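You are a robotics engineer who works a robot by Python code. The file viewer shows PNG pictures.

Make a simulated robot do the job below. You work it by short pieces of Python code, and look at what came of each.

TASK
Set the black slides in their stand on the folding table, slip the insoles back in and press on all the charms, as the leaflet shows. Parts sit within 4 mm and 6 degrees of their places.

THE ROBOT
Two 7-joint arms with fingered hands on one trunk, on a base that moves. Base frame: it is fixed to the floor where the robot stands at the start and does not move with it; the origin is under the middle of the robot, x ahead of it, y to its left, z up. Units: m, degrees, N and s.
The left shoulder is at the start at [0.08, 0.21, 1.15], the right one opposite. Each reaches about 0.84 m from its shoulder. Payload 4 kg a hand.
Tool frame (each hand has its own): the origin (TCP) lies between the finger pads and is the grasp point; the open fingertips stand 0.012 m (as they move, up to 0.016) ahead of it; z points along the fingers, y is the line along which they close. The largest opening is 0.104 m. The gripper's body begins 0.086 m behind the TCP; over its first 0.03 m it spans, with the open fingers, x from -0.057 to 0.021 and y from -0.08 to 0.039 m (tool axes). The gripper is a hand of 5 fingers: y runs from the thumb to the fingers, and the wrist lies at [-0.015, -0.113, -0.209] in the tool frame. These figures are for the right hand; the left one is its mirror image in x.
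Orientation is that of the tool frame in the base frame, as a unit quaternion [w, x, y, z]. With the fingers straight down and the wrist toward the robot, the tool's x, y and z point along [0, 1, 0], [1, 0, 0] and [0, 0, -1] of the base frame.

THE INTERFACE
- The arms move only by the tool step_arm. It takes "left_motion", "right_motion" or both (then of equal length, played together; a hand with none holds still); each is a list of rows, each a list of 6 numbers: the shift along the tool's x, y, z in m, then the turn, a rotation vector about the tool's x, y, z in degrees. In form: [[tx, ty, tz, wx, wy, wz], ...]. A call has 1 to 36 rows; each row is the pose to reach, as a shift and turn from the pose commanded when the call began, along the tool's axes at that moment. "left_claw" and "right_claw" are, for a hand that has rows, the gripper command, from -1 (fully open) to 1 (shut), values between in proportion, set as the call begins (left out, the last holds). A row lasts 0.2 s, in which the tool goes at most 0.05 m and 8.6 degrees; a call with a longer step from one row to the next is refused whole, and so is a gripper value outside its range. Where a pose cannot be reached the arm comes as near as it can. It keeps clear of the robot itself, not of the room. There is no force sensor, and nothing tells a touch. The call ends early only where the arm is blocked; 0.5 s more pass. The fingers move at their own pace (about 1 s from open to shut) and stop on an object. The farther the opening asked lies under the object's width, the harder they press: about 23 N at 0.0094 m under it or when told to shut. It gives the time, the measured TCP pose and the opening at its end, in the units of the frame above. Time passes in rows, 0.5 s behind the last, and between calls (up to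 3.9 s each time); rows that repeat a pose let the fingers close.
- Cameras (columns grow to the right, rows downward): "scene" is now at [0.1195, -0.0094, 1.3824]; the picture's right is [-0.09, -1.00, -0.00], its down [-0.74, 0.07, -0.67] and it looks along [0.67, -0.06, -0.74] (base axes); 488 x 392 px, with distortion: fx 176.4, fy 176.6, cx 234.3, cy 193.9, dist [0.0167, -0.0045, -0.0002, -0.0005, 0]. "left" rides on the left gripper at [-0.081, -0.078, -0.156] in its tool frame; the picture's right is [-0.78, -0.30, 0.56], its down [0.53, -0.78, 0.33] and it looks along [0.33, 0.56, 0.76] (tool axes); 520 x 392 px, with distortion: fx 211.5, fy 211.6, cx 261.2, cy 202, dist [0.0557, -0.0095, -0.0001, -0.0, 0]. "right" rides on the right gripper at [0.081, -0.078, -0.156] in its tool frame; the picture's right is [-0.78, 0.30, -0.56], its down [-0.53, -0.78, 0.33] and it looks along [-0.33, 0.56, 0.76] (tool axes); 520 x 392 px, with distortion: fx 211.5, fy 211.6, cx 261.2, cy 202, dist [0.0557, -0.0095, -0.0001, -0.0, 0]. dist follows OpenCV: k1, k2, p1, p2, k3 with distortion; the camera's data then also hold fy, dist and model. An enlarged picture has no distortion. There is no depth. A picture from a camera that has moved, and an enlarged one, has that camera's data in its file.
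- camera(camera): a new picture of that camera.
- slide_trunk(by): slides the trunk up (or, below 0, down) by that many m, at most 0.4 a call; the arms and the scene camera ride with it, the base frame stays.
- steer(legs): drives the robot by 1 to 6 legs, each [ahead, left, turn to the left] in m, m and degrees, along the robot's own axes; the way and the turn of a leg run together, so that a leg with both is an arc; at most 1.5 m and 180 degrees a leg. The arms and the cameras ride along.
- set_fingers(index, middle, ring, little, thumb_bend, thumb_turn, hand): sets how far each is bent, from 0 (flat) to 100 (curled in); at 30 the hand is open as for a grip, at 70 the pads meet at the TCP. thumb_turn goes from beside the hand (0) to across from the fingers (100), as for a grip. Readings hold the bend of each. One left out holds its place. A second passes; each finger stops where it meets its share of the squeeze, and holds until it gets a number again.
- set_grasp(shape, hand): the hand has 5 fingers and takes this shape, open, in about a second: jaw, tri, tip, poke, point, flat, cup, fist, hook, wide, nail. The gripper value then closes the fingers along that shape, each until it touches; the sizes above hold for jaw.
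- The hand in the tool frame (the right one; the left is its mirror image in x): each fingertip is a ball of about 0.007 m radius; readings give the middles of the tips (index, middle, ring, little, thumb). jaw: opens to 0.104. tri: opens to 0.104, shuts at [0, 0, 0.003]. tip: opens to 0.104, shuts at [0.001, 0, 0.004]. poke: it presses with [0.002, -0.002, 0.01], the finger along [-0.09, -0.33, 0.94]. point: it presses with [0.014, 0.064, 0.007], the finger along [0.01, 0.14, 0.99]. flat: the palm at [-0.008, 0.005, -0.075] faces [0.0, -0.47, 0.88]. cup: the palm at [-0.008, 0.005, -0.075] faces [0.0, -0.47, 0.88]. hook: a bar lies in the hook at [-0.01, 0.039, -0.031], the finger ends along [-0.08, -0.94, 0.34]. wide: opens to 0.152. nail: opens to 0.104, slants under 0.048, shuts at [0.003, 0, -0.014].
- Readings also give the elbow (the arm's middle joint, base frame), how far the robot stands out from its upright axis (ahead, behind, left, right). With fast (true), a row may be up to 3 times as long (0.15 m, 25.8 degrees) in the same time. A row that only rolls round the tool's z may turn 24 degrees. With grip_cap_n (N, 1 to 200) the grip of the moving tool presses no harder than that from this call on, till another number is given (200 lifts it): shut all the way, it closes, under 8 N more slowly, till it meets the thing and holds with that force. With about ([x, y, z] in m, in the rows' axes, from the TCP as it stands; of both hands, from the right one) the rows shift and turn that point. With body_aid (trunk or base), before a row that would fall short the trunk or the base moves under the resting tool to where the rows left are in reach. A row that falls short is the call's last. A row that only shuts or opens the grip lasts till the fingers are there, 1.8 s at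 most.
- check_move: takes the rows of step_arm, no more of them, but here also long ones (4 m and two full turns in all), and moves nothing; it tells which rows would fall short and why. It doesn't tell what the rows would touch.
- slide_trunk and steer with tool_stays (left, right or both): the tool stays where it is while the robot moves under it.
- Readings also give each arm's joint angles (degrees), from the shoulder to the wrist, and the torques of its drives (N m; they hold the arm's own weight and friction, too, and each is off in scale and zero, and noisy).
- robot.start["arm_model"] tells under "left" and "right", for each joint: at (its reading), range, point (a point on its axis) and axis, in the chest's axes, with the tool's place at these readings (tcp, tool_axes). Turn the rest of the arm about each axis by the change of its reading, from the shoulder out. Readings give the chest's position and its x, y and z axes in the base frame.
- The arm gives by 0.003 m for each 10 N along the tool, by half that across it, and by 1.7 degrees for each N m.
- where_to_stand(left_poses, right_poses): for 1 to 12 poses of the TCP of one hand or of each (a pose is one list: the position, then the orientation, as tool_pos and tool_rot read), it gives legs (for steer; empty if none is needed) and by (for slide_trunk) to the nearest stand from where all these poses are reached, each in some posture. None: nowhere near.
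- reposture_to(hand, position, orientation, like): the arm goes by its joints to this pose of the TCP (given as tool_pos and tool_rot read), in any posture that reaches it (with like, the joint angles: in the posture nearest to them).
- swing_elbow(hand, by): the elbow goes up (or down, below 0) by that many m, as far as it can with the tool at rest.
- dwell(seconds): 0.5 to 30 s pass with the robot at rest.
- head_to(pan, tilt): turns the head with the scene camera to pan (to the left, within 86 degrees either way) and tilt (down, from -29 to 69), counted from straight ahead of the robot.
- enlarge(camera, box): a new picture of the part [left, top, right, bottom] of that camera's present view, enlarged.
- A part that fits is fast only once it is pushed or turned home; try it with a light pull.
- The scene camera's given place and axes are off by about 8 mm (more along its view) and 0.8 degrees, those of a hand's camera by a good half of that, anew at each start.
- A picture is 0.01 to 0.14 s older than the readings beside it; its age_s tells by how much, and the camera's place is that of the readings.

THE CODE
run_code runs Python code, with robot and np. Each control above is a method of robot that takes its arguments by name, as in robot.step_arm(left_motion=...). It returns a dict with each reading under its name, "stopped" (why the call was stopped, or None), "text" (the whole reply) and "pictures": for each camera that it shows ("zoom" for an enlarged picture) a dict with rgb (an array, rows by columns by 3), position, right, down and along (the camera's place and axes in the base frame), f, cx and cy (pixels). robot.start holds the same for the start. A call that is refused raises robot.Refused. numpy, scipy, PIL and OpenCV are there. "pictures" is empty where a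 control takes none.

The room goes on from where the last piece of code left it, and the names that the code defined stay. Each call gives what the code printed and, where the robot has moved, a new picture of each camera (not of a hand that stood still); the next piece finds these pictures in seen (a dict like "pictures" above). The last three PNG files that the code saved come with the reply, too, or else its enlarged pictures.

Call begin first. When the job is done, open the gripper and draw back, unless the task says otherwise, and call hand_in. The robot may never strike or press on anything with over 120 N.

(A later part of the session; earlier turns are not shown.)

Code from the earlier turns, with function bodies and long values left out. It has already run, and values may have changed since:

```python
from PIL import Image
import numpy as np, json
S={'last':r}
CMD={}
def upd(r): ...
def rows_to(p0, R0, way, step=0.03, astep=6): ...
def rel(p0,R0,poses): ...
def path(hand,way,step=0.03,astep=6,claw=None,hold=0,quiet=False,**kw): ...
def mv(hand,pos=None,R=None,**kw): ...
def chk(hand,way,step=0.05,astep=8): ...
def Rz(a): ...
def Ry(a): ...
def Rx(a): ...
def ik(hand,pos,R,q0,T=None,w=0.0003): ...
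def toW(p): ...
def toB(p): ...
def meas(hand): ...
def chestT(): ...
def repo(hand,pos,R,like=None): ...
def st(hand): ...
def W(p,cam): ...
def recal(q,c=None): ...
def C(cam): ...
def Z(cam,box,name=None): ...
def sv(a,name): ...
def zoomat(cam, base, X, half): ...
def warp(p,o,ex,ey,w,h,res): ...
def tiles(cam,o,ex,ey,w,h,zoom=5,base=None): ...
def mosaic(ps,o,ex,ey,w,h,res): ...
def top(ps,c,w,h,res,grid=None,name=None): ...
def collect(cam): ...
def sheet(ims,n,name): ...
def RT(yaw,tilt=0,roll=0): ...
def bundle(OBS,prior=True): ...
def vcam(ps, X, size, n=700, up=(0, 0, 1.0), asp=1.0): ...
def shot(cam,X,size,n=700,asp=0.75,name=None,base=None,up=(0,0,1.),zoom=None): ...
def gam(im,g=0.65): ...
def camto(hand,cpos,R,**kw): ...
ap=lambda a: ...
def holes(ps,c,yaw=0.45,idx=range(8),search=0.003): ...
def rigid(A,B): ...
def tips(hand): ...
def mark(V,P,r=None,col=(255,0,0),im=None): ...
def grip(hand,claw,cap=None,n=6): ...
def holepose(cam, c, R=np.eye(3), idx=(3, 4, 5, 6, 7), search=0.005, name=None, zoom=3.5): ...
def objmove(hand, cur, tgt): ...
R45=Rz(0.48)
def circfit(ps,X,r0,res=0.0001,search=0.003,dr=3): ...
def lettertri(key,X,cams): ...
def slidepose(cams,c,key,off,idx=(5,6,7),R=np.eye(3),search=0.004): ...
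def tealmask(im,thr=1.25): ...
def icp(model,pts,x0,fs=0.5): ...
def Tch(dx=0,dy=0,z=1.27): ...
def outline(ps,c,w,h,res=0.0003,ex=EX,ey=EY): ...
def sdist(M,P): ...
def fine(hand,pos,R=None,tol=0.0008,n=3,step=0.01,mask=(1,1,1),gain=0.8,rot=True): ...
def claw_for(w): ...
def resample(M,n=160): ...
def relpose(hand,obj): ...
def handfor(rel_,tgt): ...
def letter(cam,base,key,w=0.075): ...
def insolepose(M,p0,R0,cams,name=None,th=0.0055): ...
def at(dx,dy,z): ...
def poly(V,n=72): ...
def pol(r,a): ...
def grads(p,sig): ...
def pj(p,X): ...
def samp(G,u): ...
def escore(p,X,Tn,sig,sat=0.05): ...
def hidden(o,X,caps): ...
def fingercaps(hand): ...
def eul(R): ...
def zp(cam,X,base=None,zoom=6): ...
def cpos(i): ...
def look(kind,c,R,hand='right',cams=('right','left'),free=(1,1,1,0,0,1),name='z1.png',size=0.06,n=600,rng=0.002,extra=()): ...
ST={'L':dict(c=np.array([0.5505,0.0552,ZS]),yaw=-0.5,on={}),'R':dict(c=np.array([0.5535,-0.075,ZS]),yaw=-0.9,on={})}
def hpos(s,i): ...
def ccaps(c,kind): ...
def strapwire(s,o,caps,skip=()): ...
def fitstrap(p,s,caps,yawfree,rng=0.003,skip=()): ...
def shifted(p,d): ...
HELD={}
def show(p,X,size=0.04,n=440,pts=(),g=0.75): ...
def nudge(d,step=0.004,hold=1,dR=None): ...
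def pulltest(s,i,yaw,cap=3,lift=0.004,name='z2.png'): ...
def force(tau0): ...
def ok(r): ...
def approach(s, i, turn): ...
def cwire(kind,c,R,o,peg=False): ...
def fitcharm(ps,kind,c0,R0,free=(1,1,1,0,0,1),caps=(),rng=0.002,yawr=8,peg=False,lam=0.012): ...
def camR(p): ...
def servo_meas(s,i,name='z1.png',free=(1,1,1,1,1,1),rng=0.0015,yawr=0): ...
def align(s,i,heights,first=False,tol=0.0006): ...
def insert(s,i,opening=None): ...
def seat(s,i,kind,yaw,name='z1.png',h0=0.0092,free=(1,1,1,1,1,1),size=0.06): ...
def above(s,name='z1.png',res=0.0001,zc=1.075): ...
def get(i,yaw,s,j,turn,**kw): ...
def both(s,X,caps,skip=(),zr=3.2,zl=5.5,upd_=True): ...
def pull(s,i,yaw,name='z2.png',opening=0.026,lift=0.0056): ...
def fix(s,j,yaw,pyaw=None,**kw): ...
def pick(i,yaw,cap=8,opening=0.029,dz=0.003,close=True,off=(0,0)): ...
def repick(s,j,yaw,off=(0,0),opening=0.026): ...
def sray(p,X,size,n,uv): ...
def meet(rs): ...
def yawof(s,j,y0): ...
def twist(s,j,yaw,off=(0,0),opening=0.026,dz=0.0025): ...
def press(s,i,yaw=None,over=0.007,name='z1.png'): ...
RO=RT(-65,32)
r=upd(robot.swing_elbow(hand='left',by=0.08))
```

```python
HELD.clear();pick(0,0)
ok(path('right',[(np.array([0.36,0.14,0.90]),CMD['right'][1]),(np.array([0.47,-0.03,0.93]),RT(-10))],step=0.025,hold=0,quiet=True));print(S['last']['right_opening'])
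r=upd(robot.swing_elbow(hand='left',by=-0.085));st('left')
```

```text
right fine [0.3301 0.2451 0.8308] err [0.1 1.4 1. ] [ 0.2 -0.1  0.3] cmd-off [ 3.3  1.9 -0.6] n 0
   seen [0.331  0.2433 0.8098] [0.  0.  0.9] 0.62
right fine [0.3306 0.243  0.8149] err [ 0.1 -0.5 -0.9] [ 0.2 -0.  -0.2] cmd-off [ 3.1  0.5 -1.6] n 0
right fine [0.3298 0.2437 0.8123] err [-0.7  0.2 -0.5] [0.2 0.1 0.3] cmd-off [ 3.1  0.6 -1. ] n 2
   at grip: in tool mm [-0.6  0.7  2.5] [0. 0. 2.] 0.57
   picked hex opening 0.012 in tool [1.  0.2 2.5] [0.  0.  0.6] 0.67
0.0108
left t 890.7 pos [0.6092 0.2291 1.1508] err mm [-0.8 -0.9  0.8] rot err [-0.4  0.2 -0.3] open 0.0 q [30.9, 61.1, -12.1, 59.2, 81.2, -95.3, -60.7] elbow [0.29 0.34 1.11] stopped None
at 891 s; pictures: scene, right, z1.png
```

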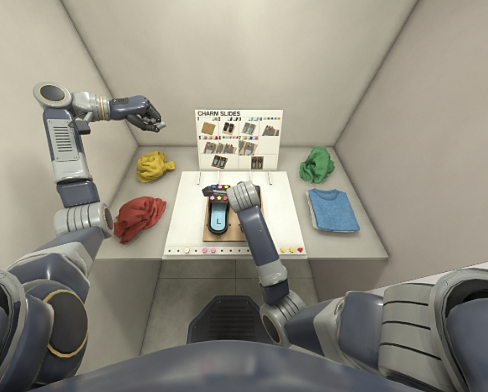

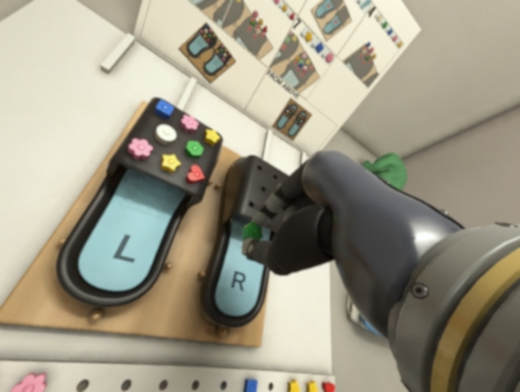

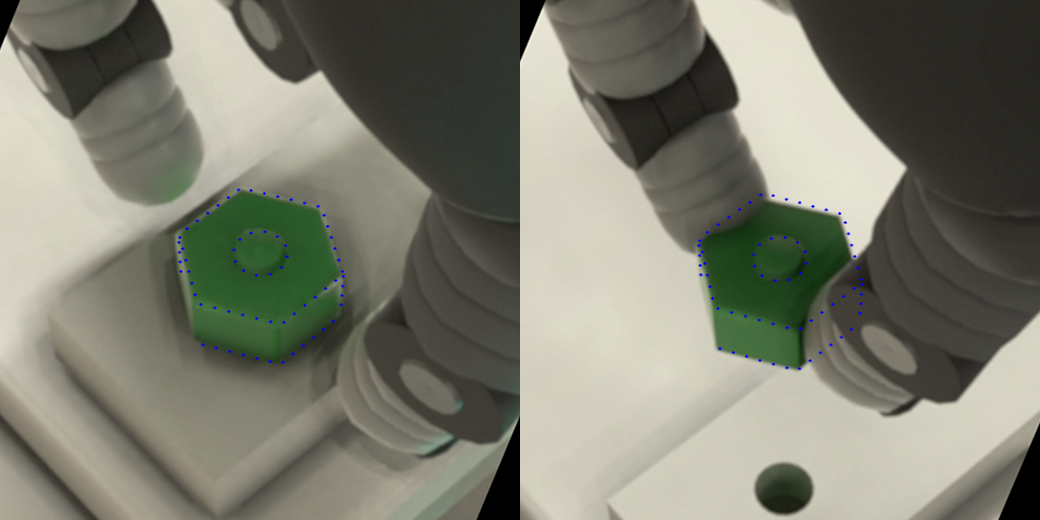

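```python
OBS=np.array([0.61,0.17,0.905]);PARK=np.array([0.61,0.23,1.15])
def watch():
    ok(path('left',[(OBS+[0,0.02,0.08],RO),(OBS,RO)],step=0.025,hold=2,quiet=True))
def away():
    ok(path('left',[(OBS+[0,0.02,0.08],RO),(PARK,RO)],step=0.03,hold=1,quiet=True))
watch();st('left')
ok(mv('right',hpos('R',3)+[-0.01,0,0.055],RT(-25),step=0.02,astep=5,quiet=True))
for k in range(3): a,b,d,d2=both('R',ST['R']['c'],fingercaps('right')+ccaps(meas('right')[0],'hex'),zr=3.0,zl=4.5)
sv(np.hstack([show(q,ST['R']['c'],0.11,640,[(strapwire('R',q['position'],[])[0][::2],(0,255,0))]) for q in (a,b)]),'z0.png')
print(approach('R',3,-30))
```

```text
left t 893.6 pos [0.6097 0.1683 0.907 ] err mm [-0.3 -1.7  2. ] rot err [-0.1  0.1 -0.1] open 0.0 q [23.7, 41.0, -12.5, 45.1, 77.8, -79.2, -90.7] elbow [0.24 0.29 1.03] stopped None
   strap R [ 0.5533 -0.0754] yaw -0.98 shift R [ 1.3 -0.8 -0.4] 0.69 180 L [-1.7  0.1  1.6] 0.90 288
   strap R [ 0.5532 -0.0757] yaw -1.01 shift R [ 1.4 -0.6 -0.4] 0.69 180 L [-1.6  0.1  1.5] 0.90 288
   strap R [ 0.5532 -0.0758] yaw -1.05 shift R [ 1.5 -0.4 -0.4] 0.69 180 L [-1.5  0.2  1.5] 0.90 288
   strap R [ 0.5527 -0.0755] yaw -1.14 shift R [-0.7  1.8  2. ] 0.63 197 L [-1.1  0.   1.4] 0.91 288
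   held hex tip-hole mm [-2.1 -1.1 17.9] rpy [  1.7   0.7 -28.1] score 0.62 in cam [ -5.3  27.2 190.4]
   strap R [ 0.5525 -0.0756] yaw -1.12 shift R [-0.2  1.5  2.4] 0.58 178 L [-0.8  0.1  1.4] 0.91 236
   held hex tip-hole mm [-0.5 -0.6  4.5] rpy [ -0.9   2.3 -30.2] score 0.61 in cam [ -5.3  27.3 192.1]
   strap R [ 0.5526 -0.0753] yaw -1.29 shift R [1.1 0.9 0.6] 0.59 161 L [-0.9 -0.1  1.5] 0.91 220
   held hex tip-hole mm [-0.4  0.6  2.8] rpy [ -0.5   2.1 -32. ] score 0.63 in cam [ -5.6  27.2 192.8]
   strap R [ 0.5524 -0.0758] yaw -1.38 shift R [0.1 0.2 1.3] 0.58 175 L [-0.8  0.6  1.5] 0.90 216
   held hex tip-hole mm [-0.4  0.   2.2] rpy [ -1.2   2.2 -30.3] score 0.61 in cam [ -5.6  27.2 192.7]
True
at 899 s; pictures: scene, right, left, z0.png, z1.png
```

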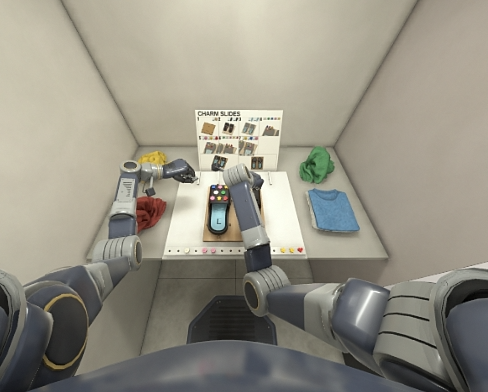

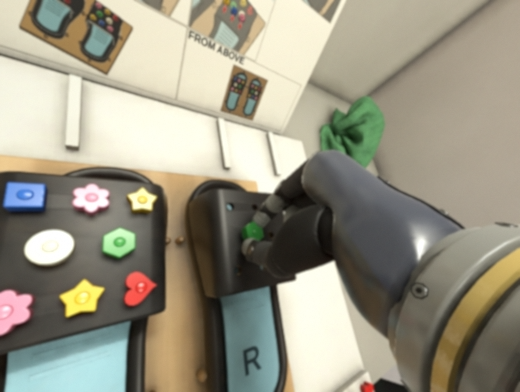

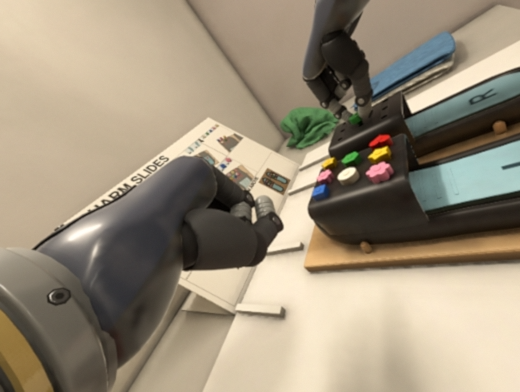

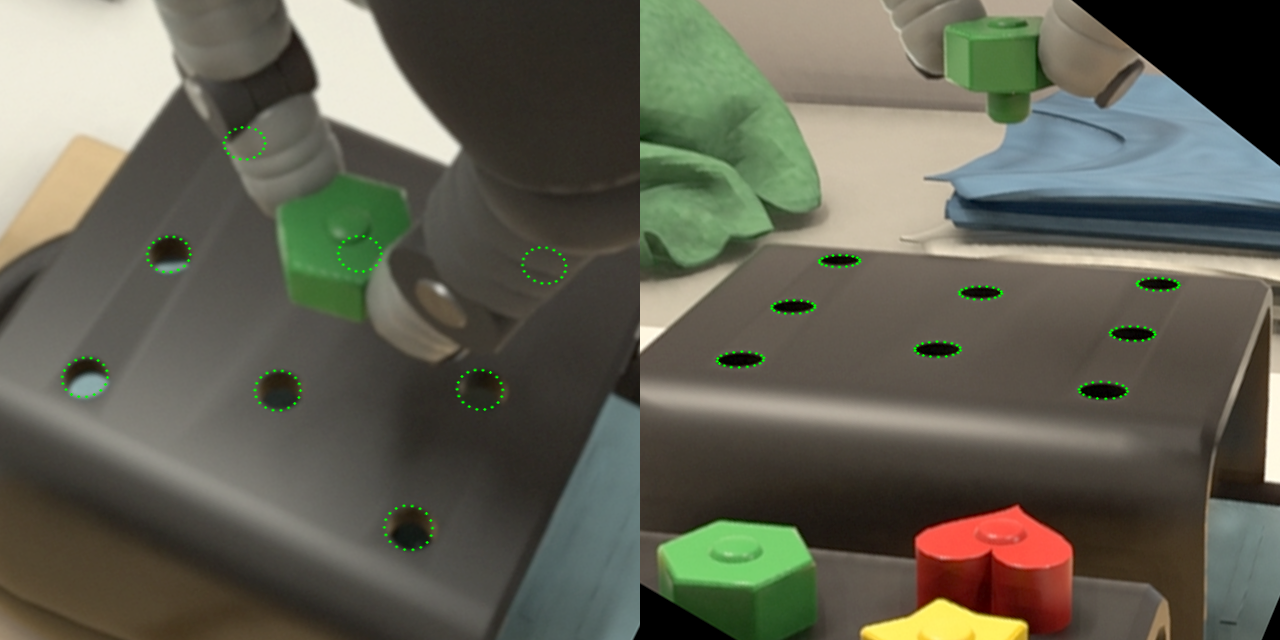

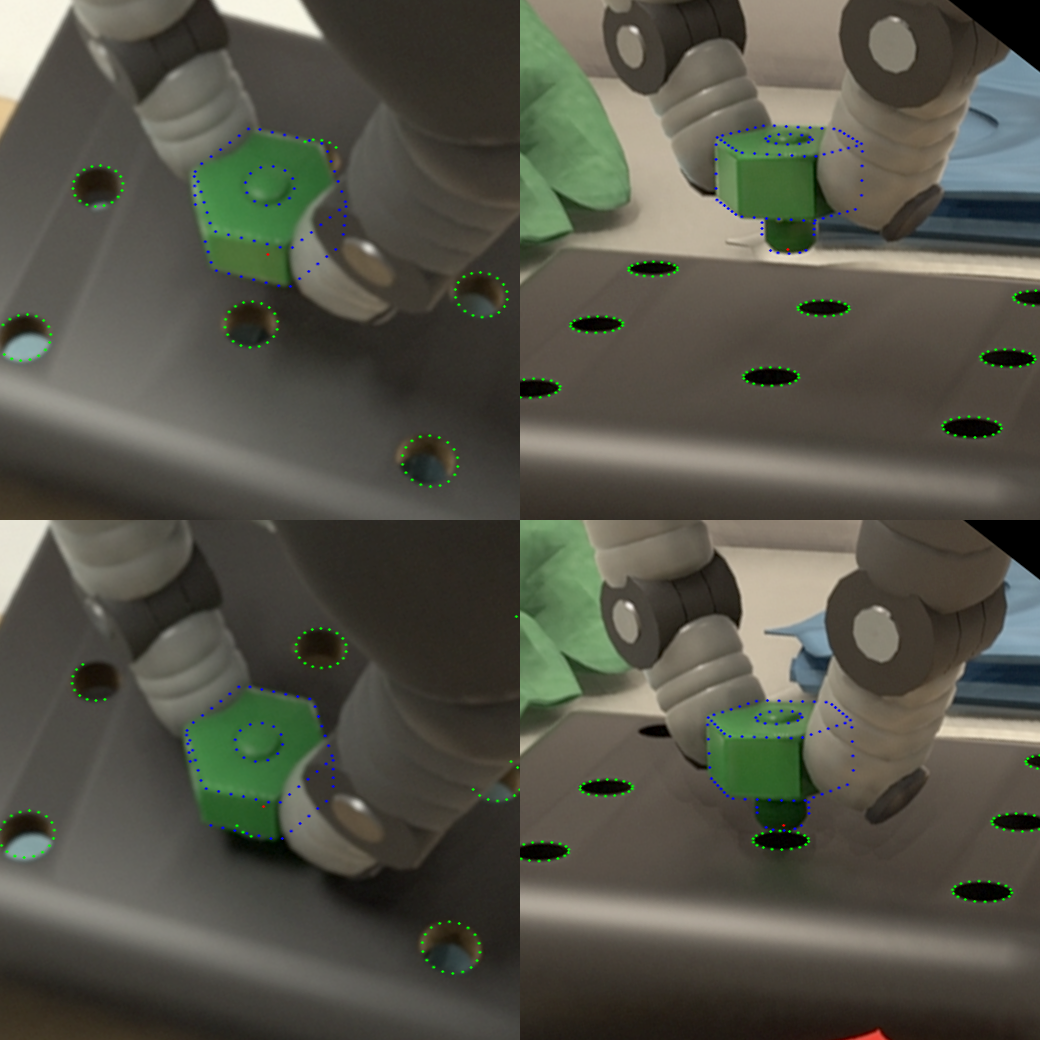

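```python
print(insert('R',3))
```

```text
strap R [ 0.5523 -0.0754] yaw -1.37 shift R [0.2 0.6 0.1] 0.51 157 L [-0.7 -0.   1.4] 0.90 184
   held hex tip-hole mm [-0.2  0.3 -3.8] rpy [ -1.2   2.9 -31.4] score 0.60 in cam [ -5.9  27.3 192.2]
   strap R [ 0.5524 -0.0752] yaw -1.23 shift R [0.9 1.1 1.2] 0.62 170 L [-0.8  0.   1.6] 0.90 236
   SEAT R 3 hex top-hole mm [ 0.47 -0.78  8.49] rpy [ -1.3  -0.3 -29.5] yaw error 1.7 score 0.71
True
at 904 s; pictures: scene, right, z2.png, z1.png
```

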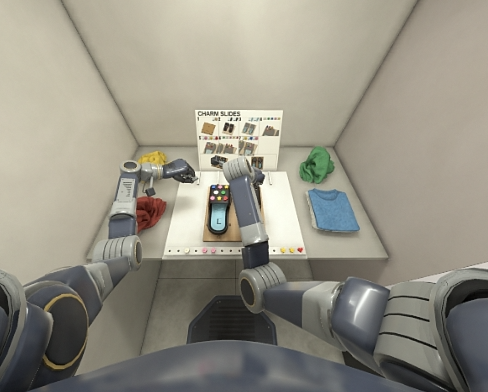

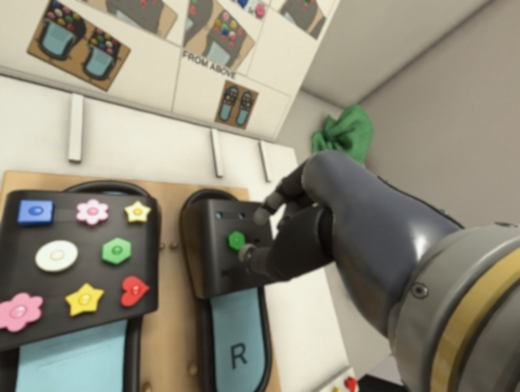

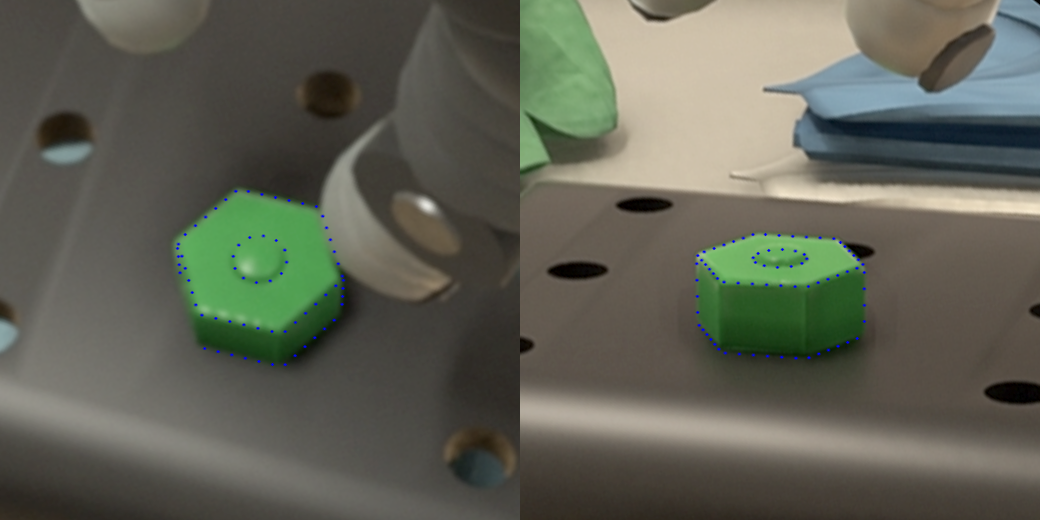

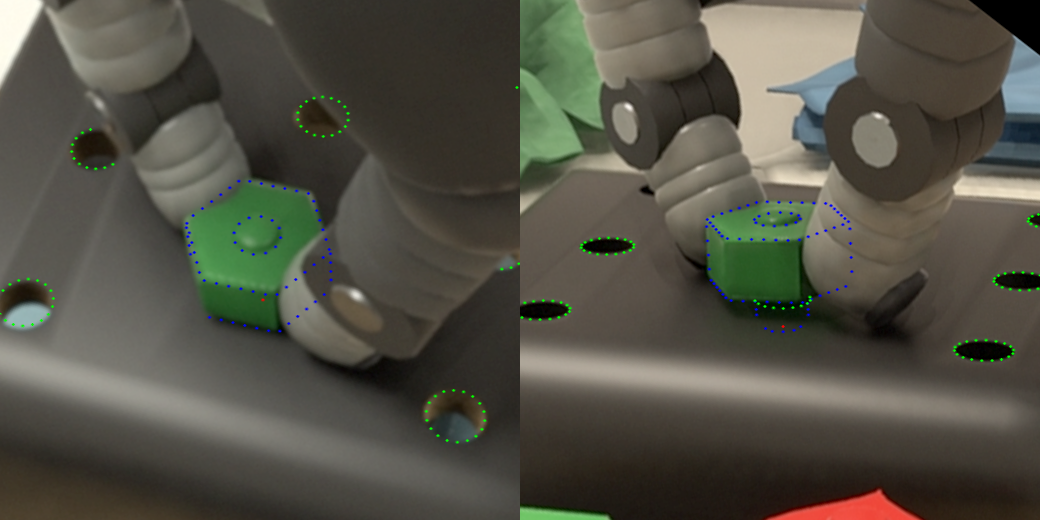

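```python
print(fix('R',3,-30,5,opening=0.026))
```

```text
right fine [ 0.5513 -0.0616  0.8989] err [-0.   0.2  0.2] [-0.1 -0.   0.2] cmd-off [1.7 0.8 0.1] n 1
   PRESS force [  2.4   2.4 -13.9] give mm [-0.2 -1.1  9.1] tip [0.0022, 0.0005, 0.0031]
right fine [ 0.5522 -0.0583  0.8975] err [-0.5  1.3  1. ] [-0.1 -0.2  0.1] cmd-off [ 1.2  1.2 -0.2] n 1
   strap R [ 0.5524 -0.0752] yaw -1.19 shift R [ 3.9 -1.   2. ] 0.44 173 L [ 2.9 -0.   2.2] 0.56 180
   PULL opening 0.0146 0.0133 hand up 4.4 gap mm 0.3 slide lifted 2.2 score 0.62 FAST
   strap R [ 0.5531 -0.0746] yaw -1.16 shift R [ 1.2  0.2 -1. ] 0.60 164 L [ 1.2  0.8 -0.6] 0.90 235
   SEAT R 3 hex top-hole mm [ 0.09 -0.72  8.54] rpy [ -1.3   0.3 -28.9] yaw error 2.3 score 0.70
True
at 934 s; pictures: scene, right, z3.png
```

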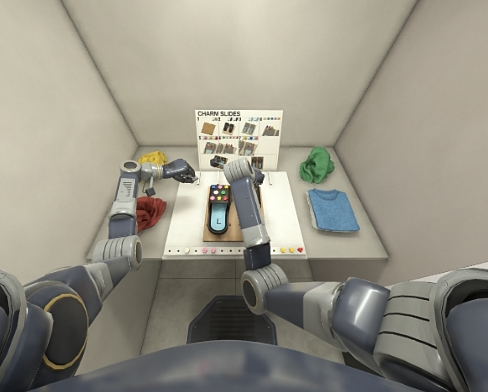

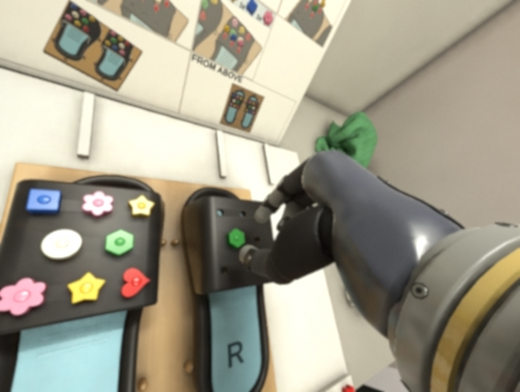

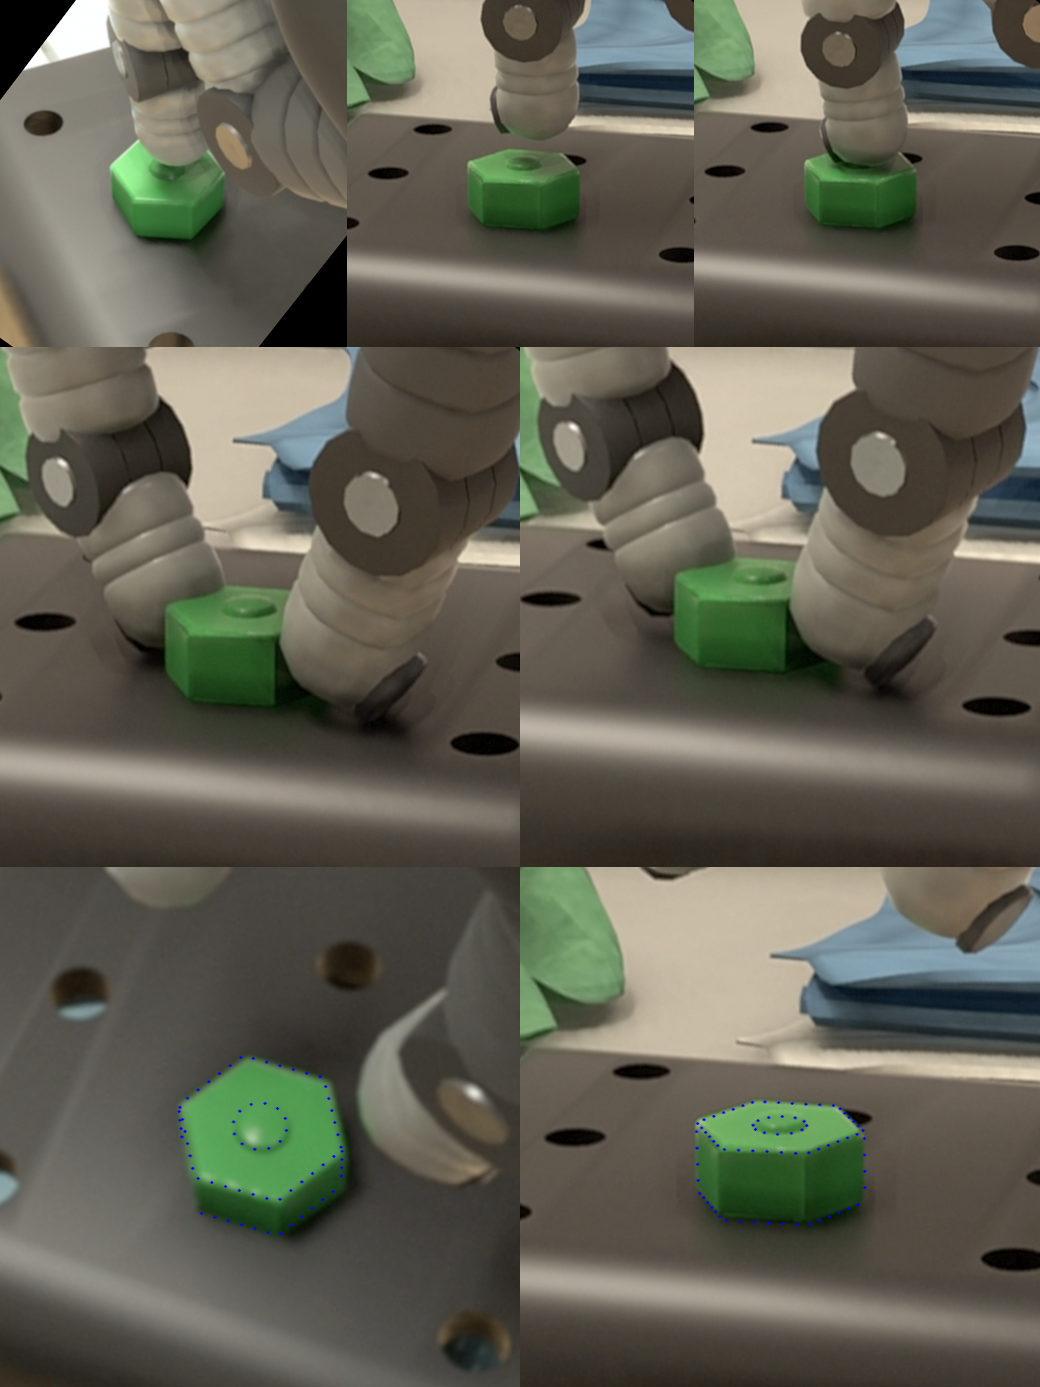

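```python
OBS=np.array([0.61,0.17,0.925])
def getfar(i,yaw,s,j,turn,**kw):
    away();HELD.clear();pick(i,yaw,**kw);im=np.array(Image.open('z1.png'));sv(im,'z0.png')
    p0=CMD['right'][0]
    ok(path('right',[(np.array([0.345,p0[1]-0.04,0.90]),CMD['right'][1]),(np.array([0.47,-0.05,0.925]),CMD['right'][1])],step=0.025,hold=0,quiet=True));watch()
    g=approach(s,j,turn);sv(im,'z0.png');return g
print(getfar(2,0,'R',4,-15))
```

```text
right fine [0.3294 0.1765 0.8291] err [-1.2  0.9 -0.7] [-0.2  0.6 -0.2] cmd-off [ 2.7  1.3 -2.2] n 0
   seen [0.3325 0.1756 0.8098] [0.  0.  0.5] 0.50
right fine [0.3325 0.1763 0.8149] err [ 1.   0.7 -0.9] [ 0.3 -0.  -0.3] cmd-off [ 3.8  0.4 -1.5] n 0
right fine [0.3311 0.176  0.8134] err [-0.5  0.3  0.6] [ 0.2  0.2 -0.2] cmd-off [ 2.   1.2 -0.7] n 2
   at grip: in tool mm [-0.9  1.2  3.6] [0.  0.  0.5] 0.53
   picked disc opening 0.0151 in tool [-0.1 -1.2  2.5] [0.  0.  0.5] 0.57
   strap R [ 0.5532 -0.0743] yaw -1.15 shift R [-0.4  0.5  0. ] 0.70 296 L [ 0.7 -0.2 -0.9] 0.84 320
   held disc tip-hole mm [-3.3  0.3 17.4] rpy [  0.3   2.  -15.8] score 0.63 in cam [ -6.4  27.8 191.9]
   strap R [ 0.5539 -0.0743] yaw -1.01 shift R [ 2.3 -0.3 -0.6] 0.66 280 L [ 0.   0.1 -0.8] 0.84 320
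   held disc tip-hole mm [ 0.7 -0.7  4.3] rpy [ -0.9   2.7 -16.3] score 0.60 in cam [ -6.6  27.6 194.9]
   strap R [ 0.5541 -0.0742] yaw -0.87 shift R [0.7 0.3 0.2] 0.69 255 L [-0.1 -0.1 -0.9] 0.84 320
   held disc tip-hole mm [-0.6  0.6  2.5] rpy [  0.2   2.4 -16.2] score 0.67 in cam [ -6.4  27.8 192.6]
   strap R [ 0.554 -0.074] yaw -0.86 shift R [ 0.4 -0.3 -1.2] 0.69 265 L [-0.1 -0.3 -1. ] 0.83 320
   held disc tip-hole mm [0.5 0.1 1.7] rpy [ -0.3   2.9 -16.2] score 0.65 in cam [ -6.6  27.9 195.3]
True
at 959 s; pictures: scene, right, left, z1.png, z0.png
```

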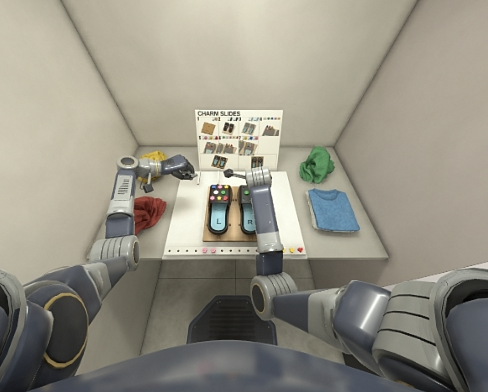

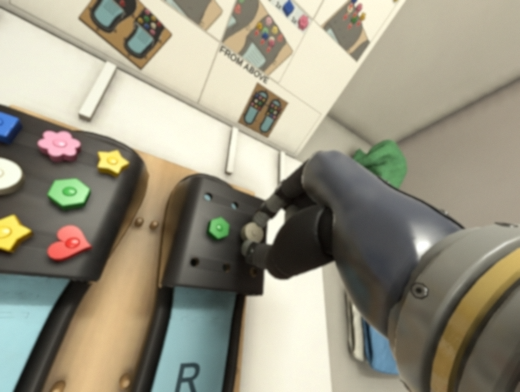

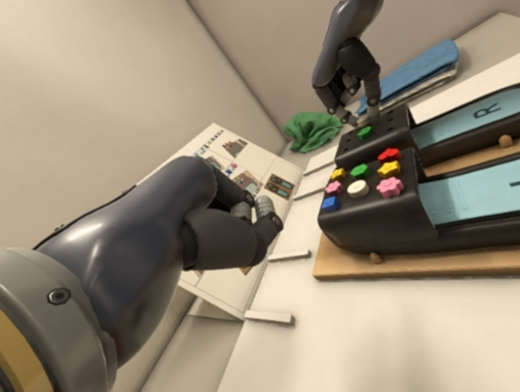

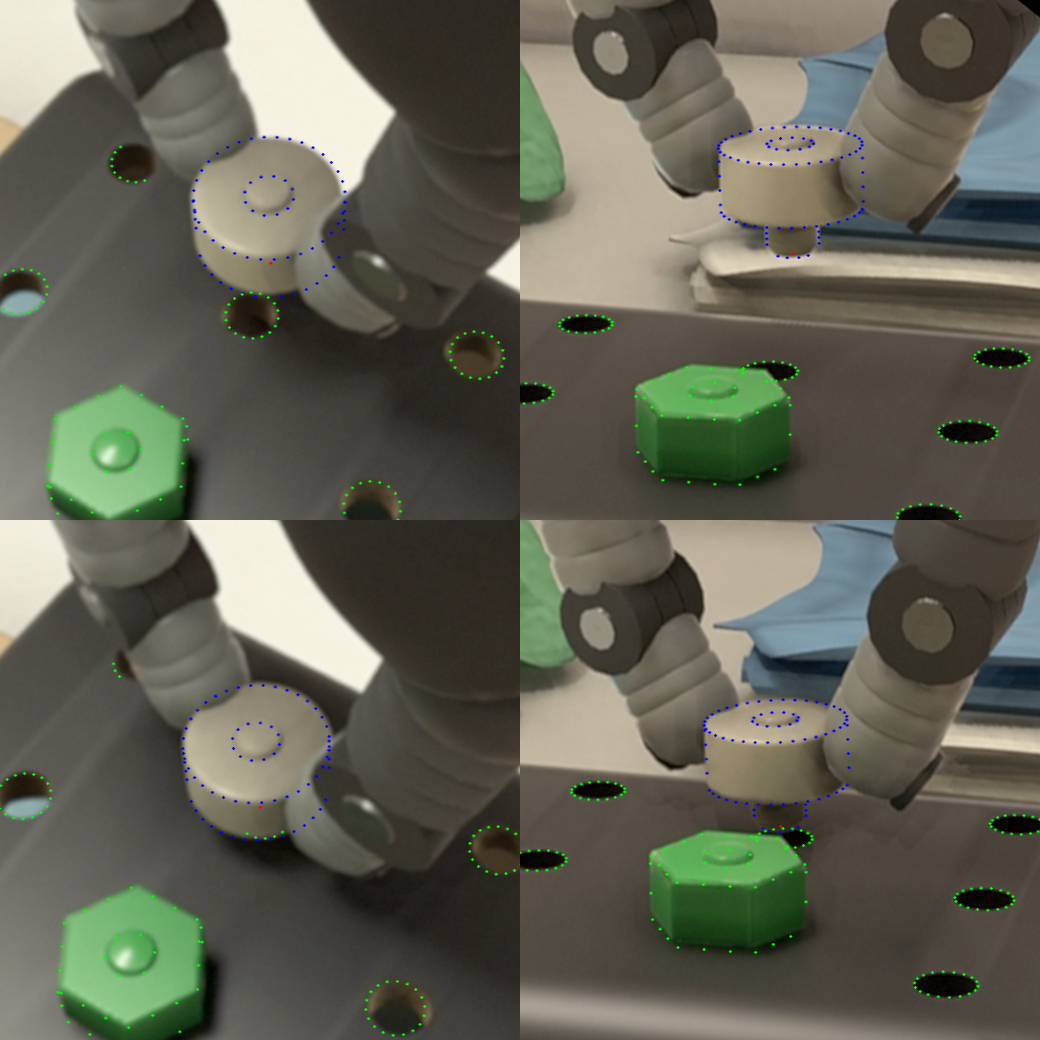

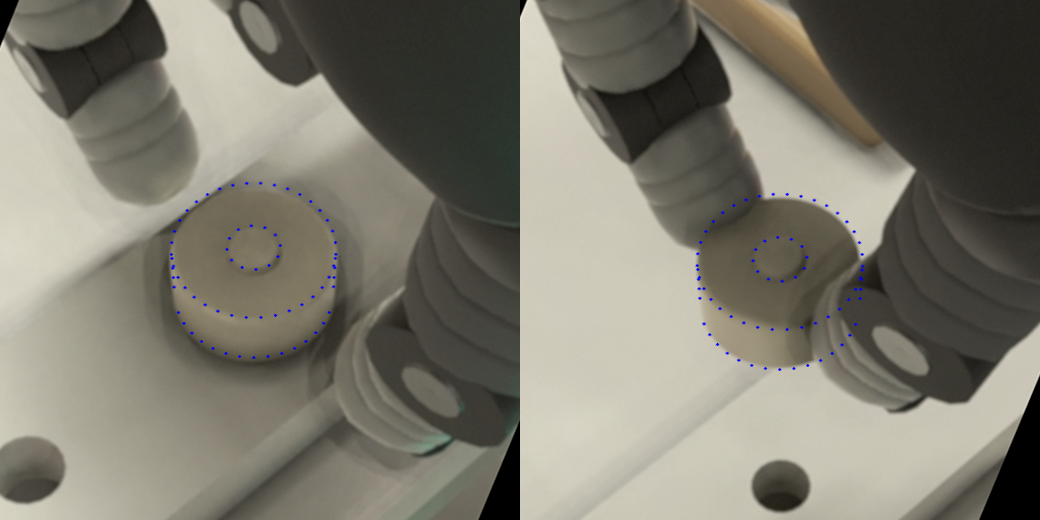

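```python
ST['R']['on'][3]['h']=0.0089
g=insert('R',4);print(g)
if g and abs(ST['R']['on'][4]['h']-0.0089)<0.0009: print(fix('R',4,-15,5,opening=0.028))
```

```text
strap R [ 0.5543 -0.0745] yaw -0.82 shift R [ 0.6 -0.2  1.1] 0.70 250 L [-0.3  0.2 -0.9] 0.85 297
   held disc tip-hole mm [ 0.1 -0.2 -4.4] rpy [  0.9   2.8 -16.2] score 0.63 in cam [ -6.   27.9 192.9]
   strap R [ 0.5542 -0.074 ] yaw -0.96 shift R [-0.5  1.2  1.2] 0.71 284 L [-0.1 -0.7 -1. ] 0.87 290
   SEAT R 4 disc top-hole mm [0.32 0.27 8.87] rpy [ -1.   -0.5 -16. ] yaw error -0.0 score 0.69
True
right fine [ 0.5521 -0.0905  0.8996] err [-0.4  1.1  0.9] [ 0.1  0.1 -0.2] cmd-off [ 1.9  0.9 -0.7] n 1
   PRESS force [  2.3  -0.  -14.4] give mm [0.  1.1 9.3] tip [0.0024, 0.0004, 0.0029]
right fine [ 0.5535 -0.0891  0.8965] err [-0.4  0.3 -0.4] [-0.2  0.   0.1] cmd-off [ 1.3  1.  -0.7] n 1
   strap R [ 0.554  -0.0743] yaw -1.01 shift R [-0.   0.   1.2] 0.67 248 L [-1.1  1.   3.7] 0.63 290
   PULL opening 0.0145 0.0138 hand up 3.8 gap mm 0.6 slide lifted 3.7 score 0.61 FAST
   strap R [ 0.554  -0.0744] yaw -1.02 shift R [ 0.9 -0.7 -0.3] 0.72 284 L [-1.5 -0.5  1.2] 0.87 290
   SEAT R 4 disc top-hole mm [-0.05 -0.03  8.71] rpy [ -1.   -0.3 -16. ] yaw error 0.0 score 0.68
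True
at 989 s; pictures: scene, right, z2.png, z1.png, z3.png
```

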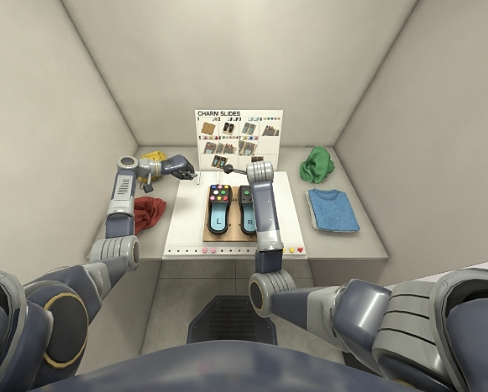

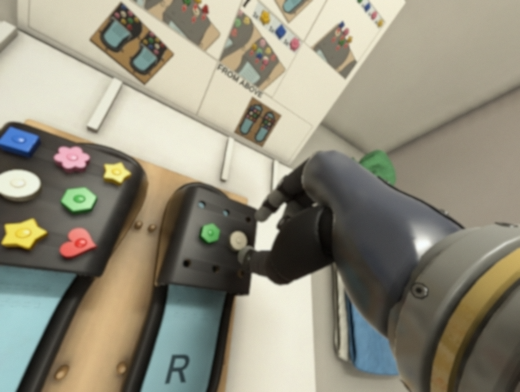

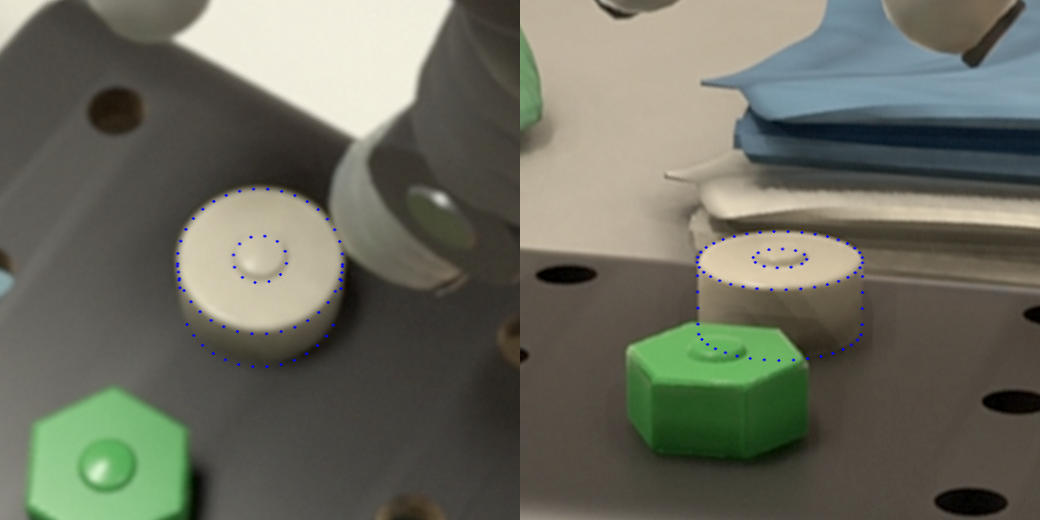

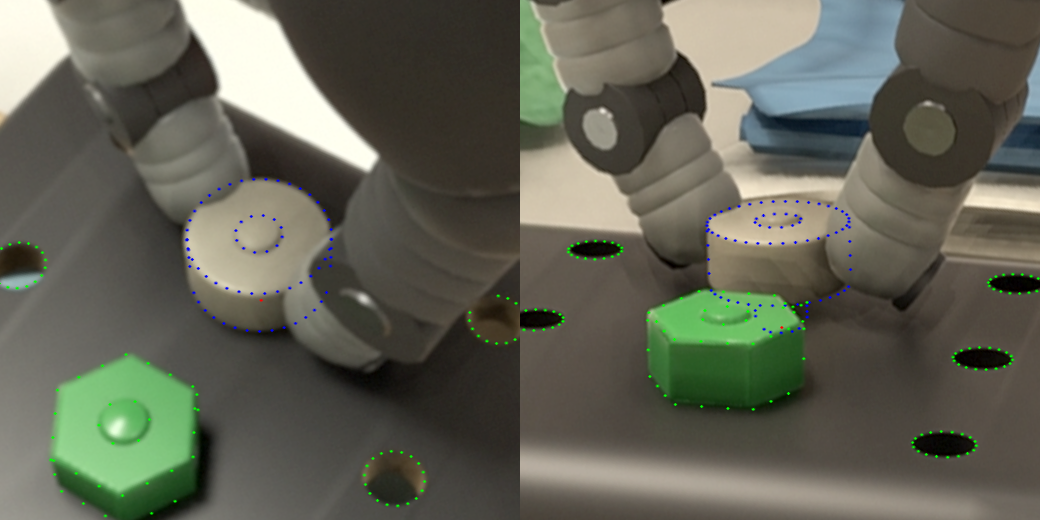

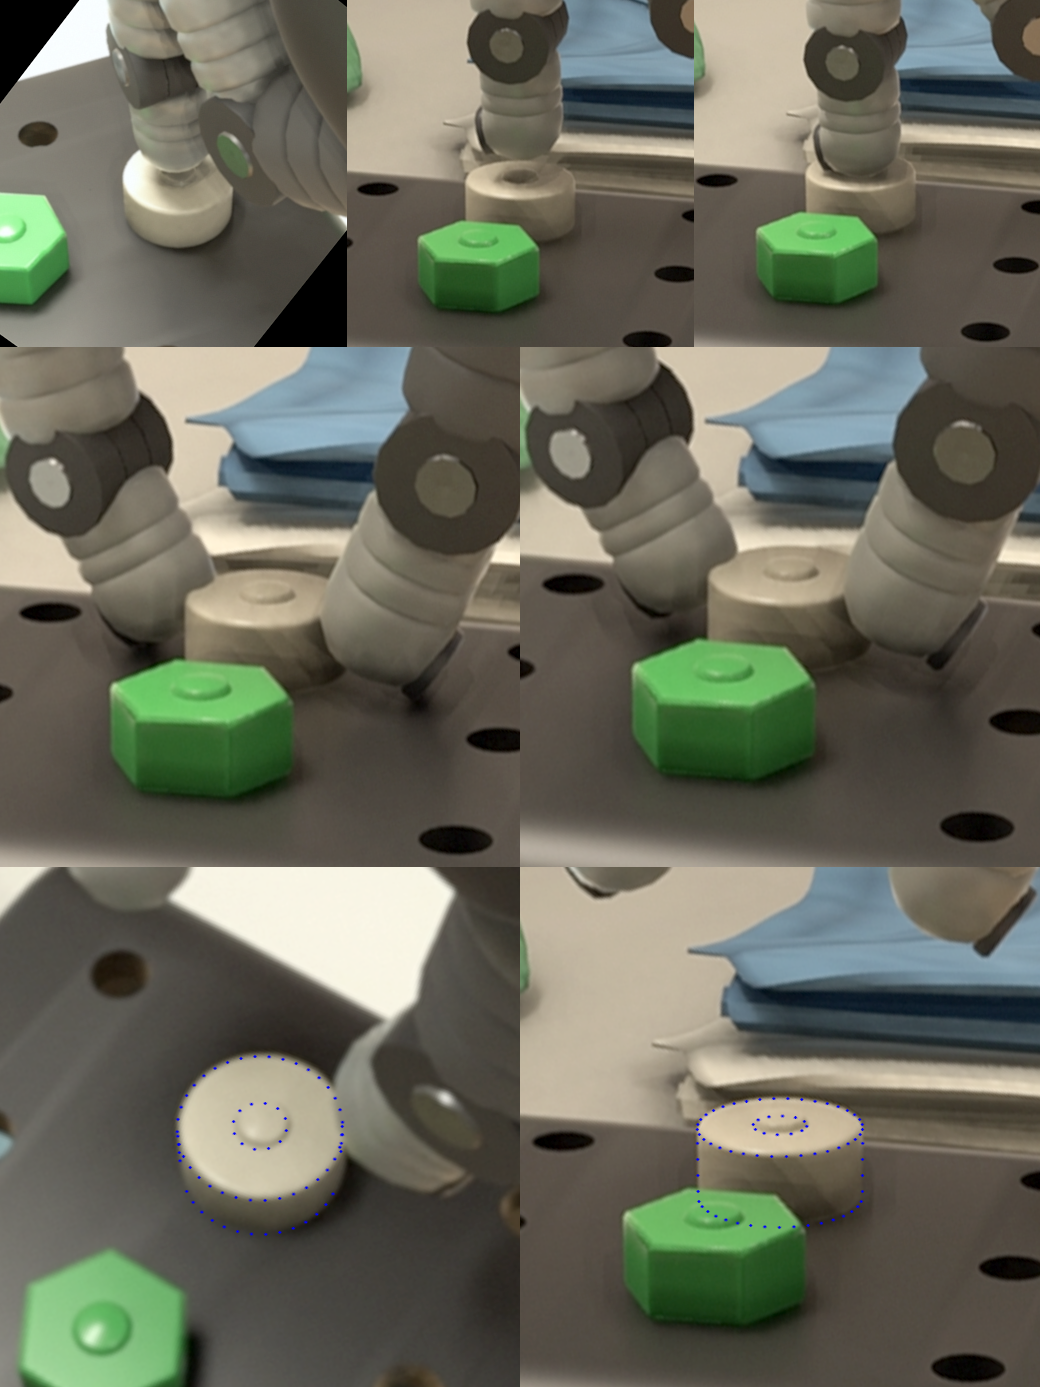

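```python
HELD.clear();pick(15,-42,off=(-0.0005,0.0025),opening=0.028,close=False,dz=0.0025);st('right');print(tips('right')[[0,4]])
```

```text
right fine [ 0.3343 -0.2665  0.8303] err [-0.   0.6  0.5] [ 0.2  0.2 -0.2] cmd-off [ 1.7  2.1 -0.7] n 0
   seen [ 0.3336 -0.2662  0.8098] [0.  0.  0.4] 0.64
right fine [ 0.3358 -0.2682  0.8148] err [ 0.3  0.5 -1. ] [ 0.2  0.2 -0.2] cmd-off [ 1.7  1.5 -1.2] n 0
right fine [ 0.3354 -0.2687  0.8148] err [-0.1 -0.1  2.5] [-0.   0.4  0.1] cmd-off [ 1.1  1.3 -2.6] n 2
   at grip: in tool mm [ 1.2 -0.4  5. ] [ 0.   0.  -1.4] 0.61
right t 997.6 pos [ 0.336  -0.2683  0.8143] err mm [-1.2 -1.5  4.6] rot err [0.2 0.3 0.2] open 0.0287 q [-55.8, -30.8, 32.4, 113.7, -19.3, -74.7, 73.5] elbow [-0.02 -0.34  1.02] stopped None
[[ 0.3524 -0.2827  0.8094]
 [ 0.3187 -0.2531  0.8115]]
at 998 s; pictures: scene, right, z1.png
```

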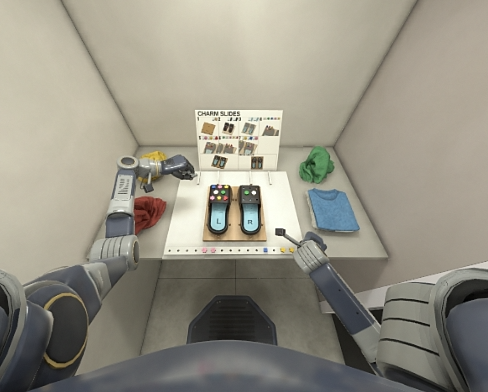

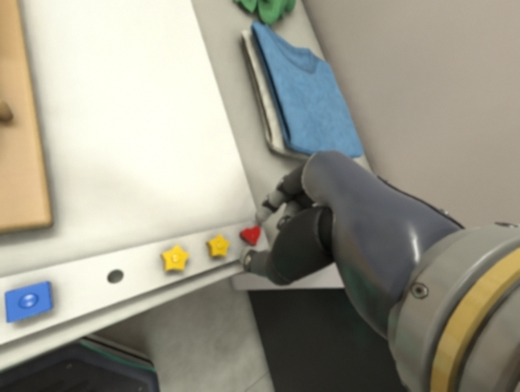

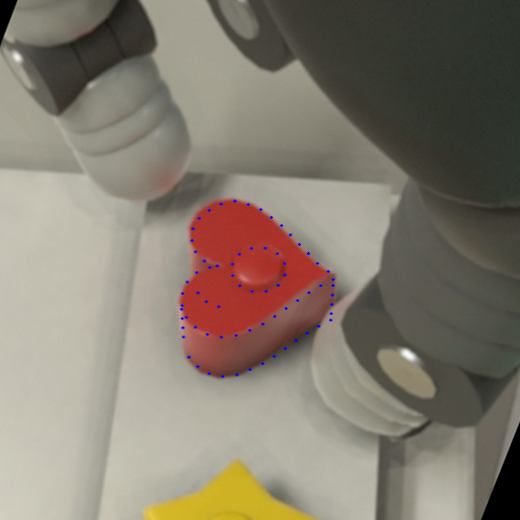

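```python
nudge([0,0,0.003],step=0.002);st('right')
upd(robot.step_arm(right_motion=[[0]*6]*10,right_claw=1.0,grip_cap_n=3.0));st('right');print(tips('right')[[0,4]])
c=cpos(15);a=zp('right',c,zoom=5);c1,R1,v=fitcharm([a],'heart',c,R45,(1,1,0,0,0,1),fingercaps('right'),0.0025);print(c1,eul(R1),v)
im0=show(a,c,0.06,520,[(cwire('heart',c1,R1,a['position'])[0][::2],(0,0,255))])
if S['last']['right_opening']>0.008:
    p0,R0=CMD['right'];r=c1-meas('right')[0];r[2]=0
    way=[(p0+r-Rz(w)@r,Rz(w)@R0) for w in np.linspace(0,42,11)[1:]]
    ok(path('right',way,step=0.004,astep=4.3,hold=2,quiet=True));st('right')
    a=zp('right',c,zoom=5);c1,R1,v=fitcharm([a],'heart',c,Rz(42),(1,1,0,0,0,1),fingercaps('right'),0.0025);print(c1,eul(R1),v)
    im1=show(a,c,0.06,520,[(cwire('heart',c1,R1,a['position'])[0][::2],(0,0,255))])
    upd(robot.step_arm(right_motion=[[0]*6]*6,right_claw=claw_for(0.028),grip_cap_n=8))
    a=zp('right',c,zoom=5);c1,R1,v=fitcharm([a],'heart',c,R1,(1,1,0,0,0,1),fingercaps('right'),0.0025);print(c1,eul(R1),v)
    sv(np.hstack([im0,im1,show(a,c,0.06,520,[(cwire('heart',c1,R1,a['position'])[0][::2],(0,0,255))])]),'z1.png')
else: sv(im0,'z1.png')
```

```text
right t 998.6 pos [ 0.3355 -0.2688  0.8138] err mm [-1.7 -2.   1.1] rot err [-0.2  0.4  0.3] open 0.0272 q [-55.7, -30.8, 31.9, 113.8, -19.8, -74.9, 73.8] elbow [-0.03 -0.35  1.02] stopped None
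right t 1000.8 pos [ 0.3354 -0.2693  0.8134] err mm [-1.7 -2.5  0.7] rot err [-0.2  0.3  0.4] open 0.0259 q [-55.7, -30.9, 31.9, 113.7, -19.8, -74.9, 73.8] elbow [-0.02 -0.34  1.02] stopped None
[[ 0.3519 -0.2838  0.8086]
 [ 0.3188 -0.2562  0.8105]]
[ 0.3346 -0.2663  0.8098] [0.  0.  0.2] 0.5981209971085112
right t 1003.6 pos [ 0.3378 -0.2671  0.8137] err mm [-1.2 -1.6  1. ] rot err [ 0.1 -0.  -0. ] open 0.0186 q [-71.0, -54.2, 40.6, 113.8, 5.4, -41.8, 48.2] elbow [-0.02 -0.44  1.11] stopped None
[ 0.3363 -0.2691  0.8098] [ 0.   0.  23.5] 0.4933703325824955
[ 0.3355 -0.2685  0.8098] [ 0.   0.  34.3] 0.6172089534396825
at 1006 s; pictures: scene, right, z1.png
```

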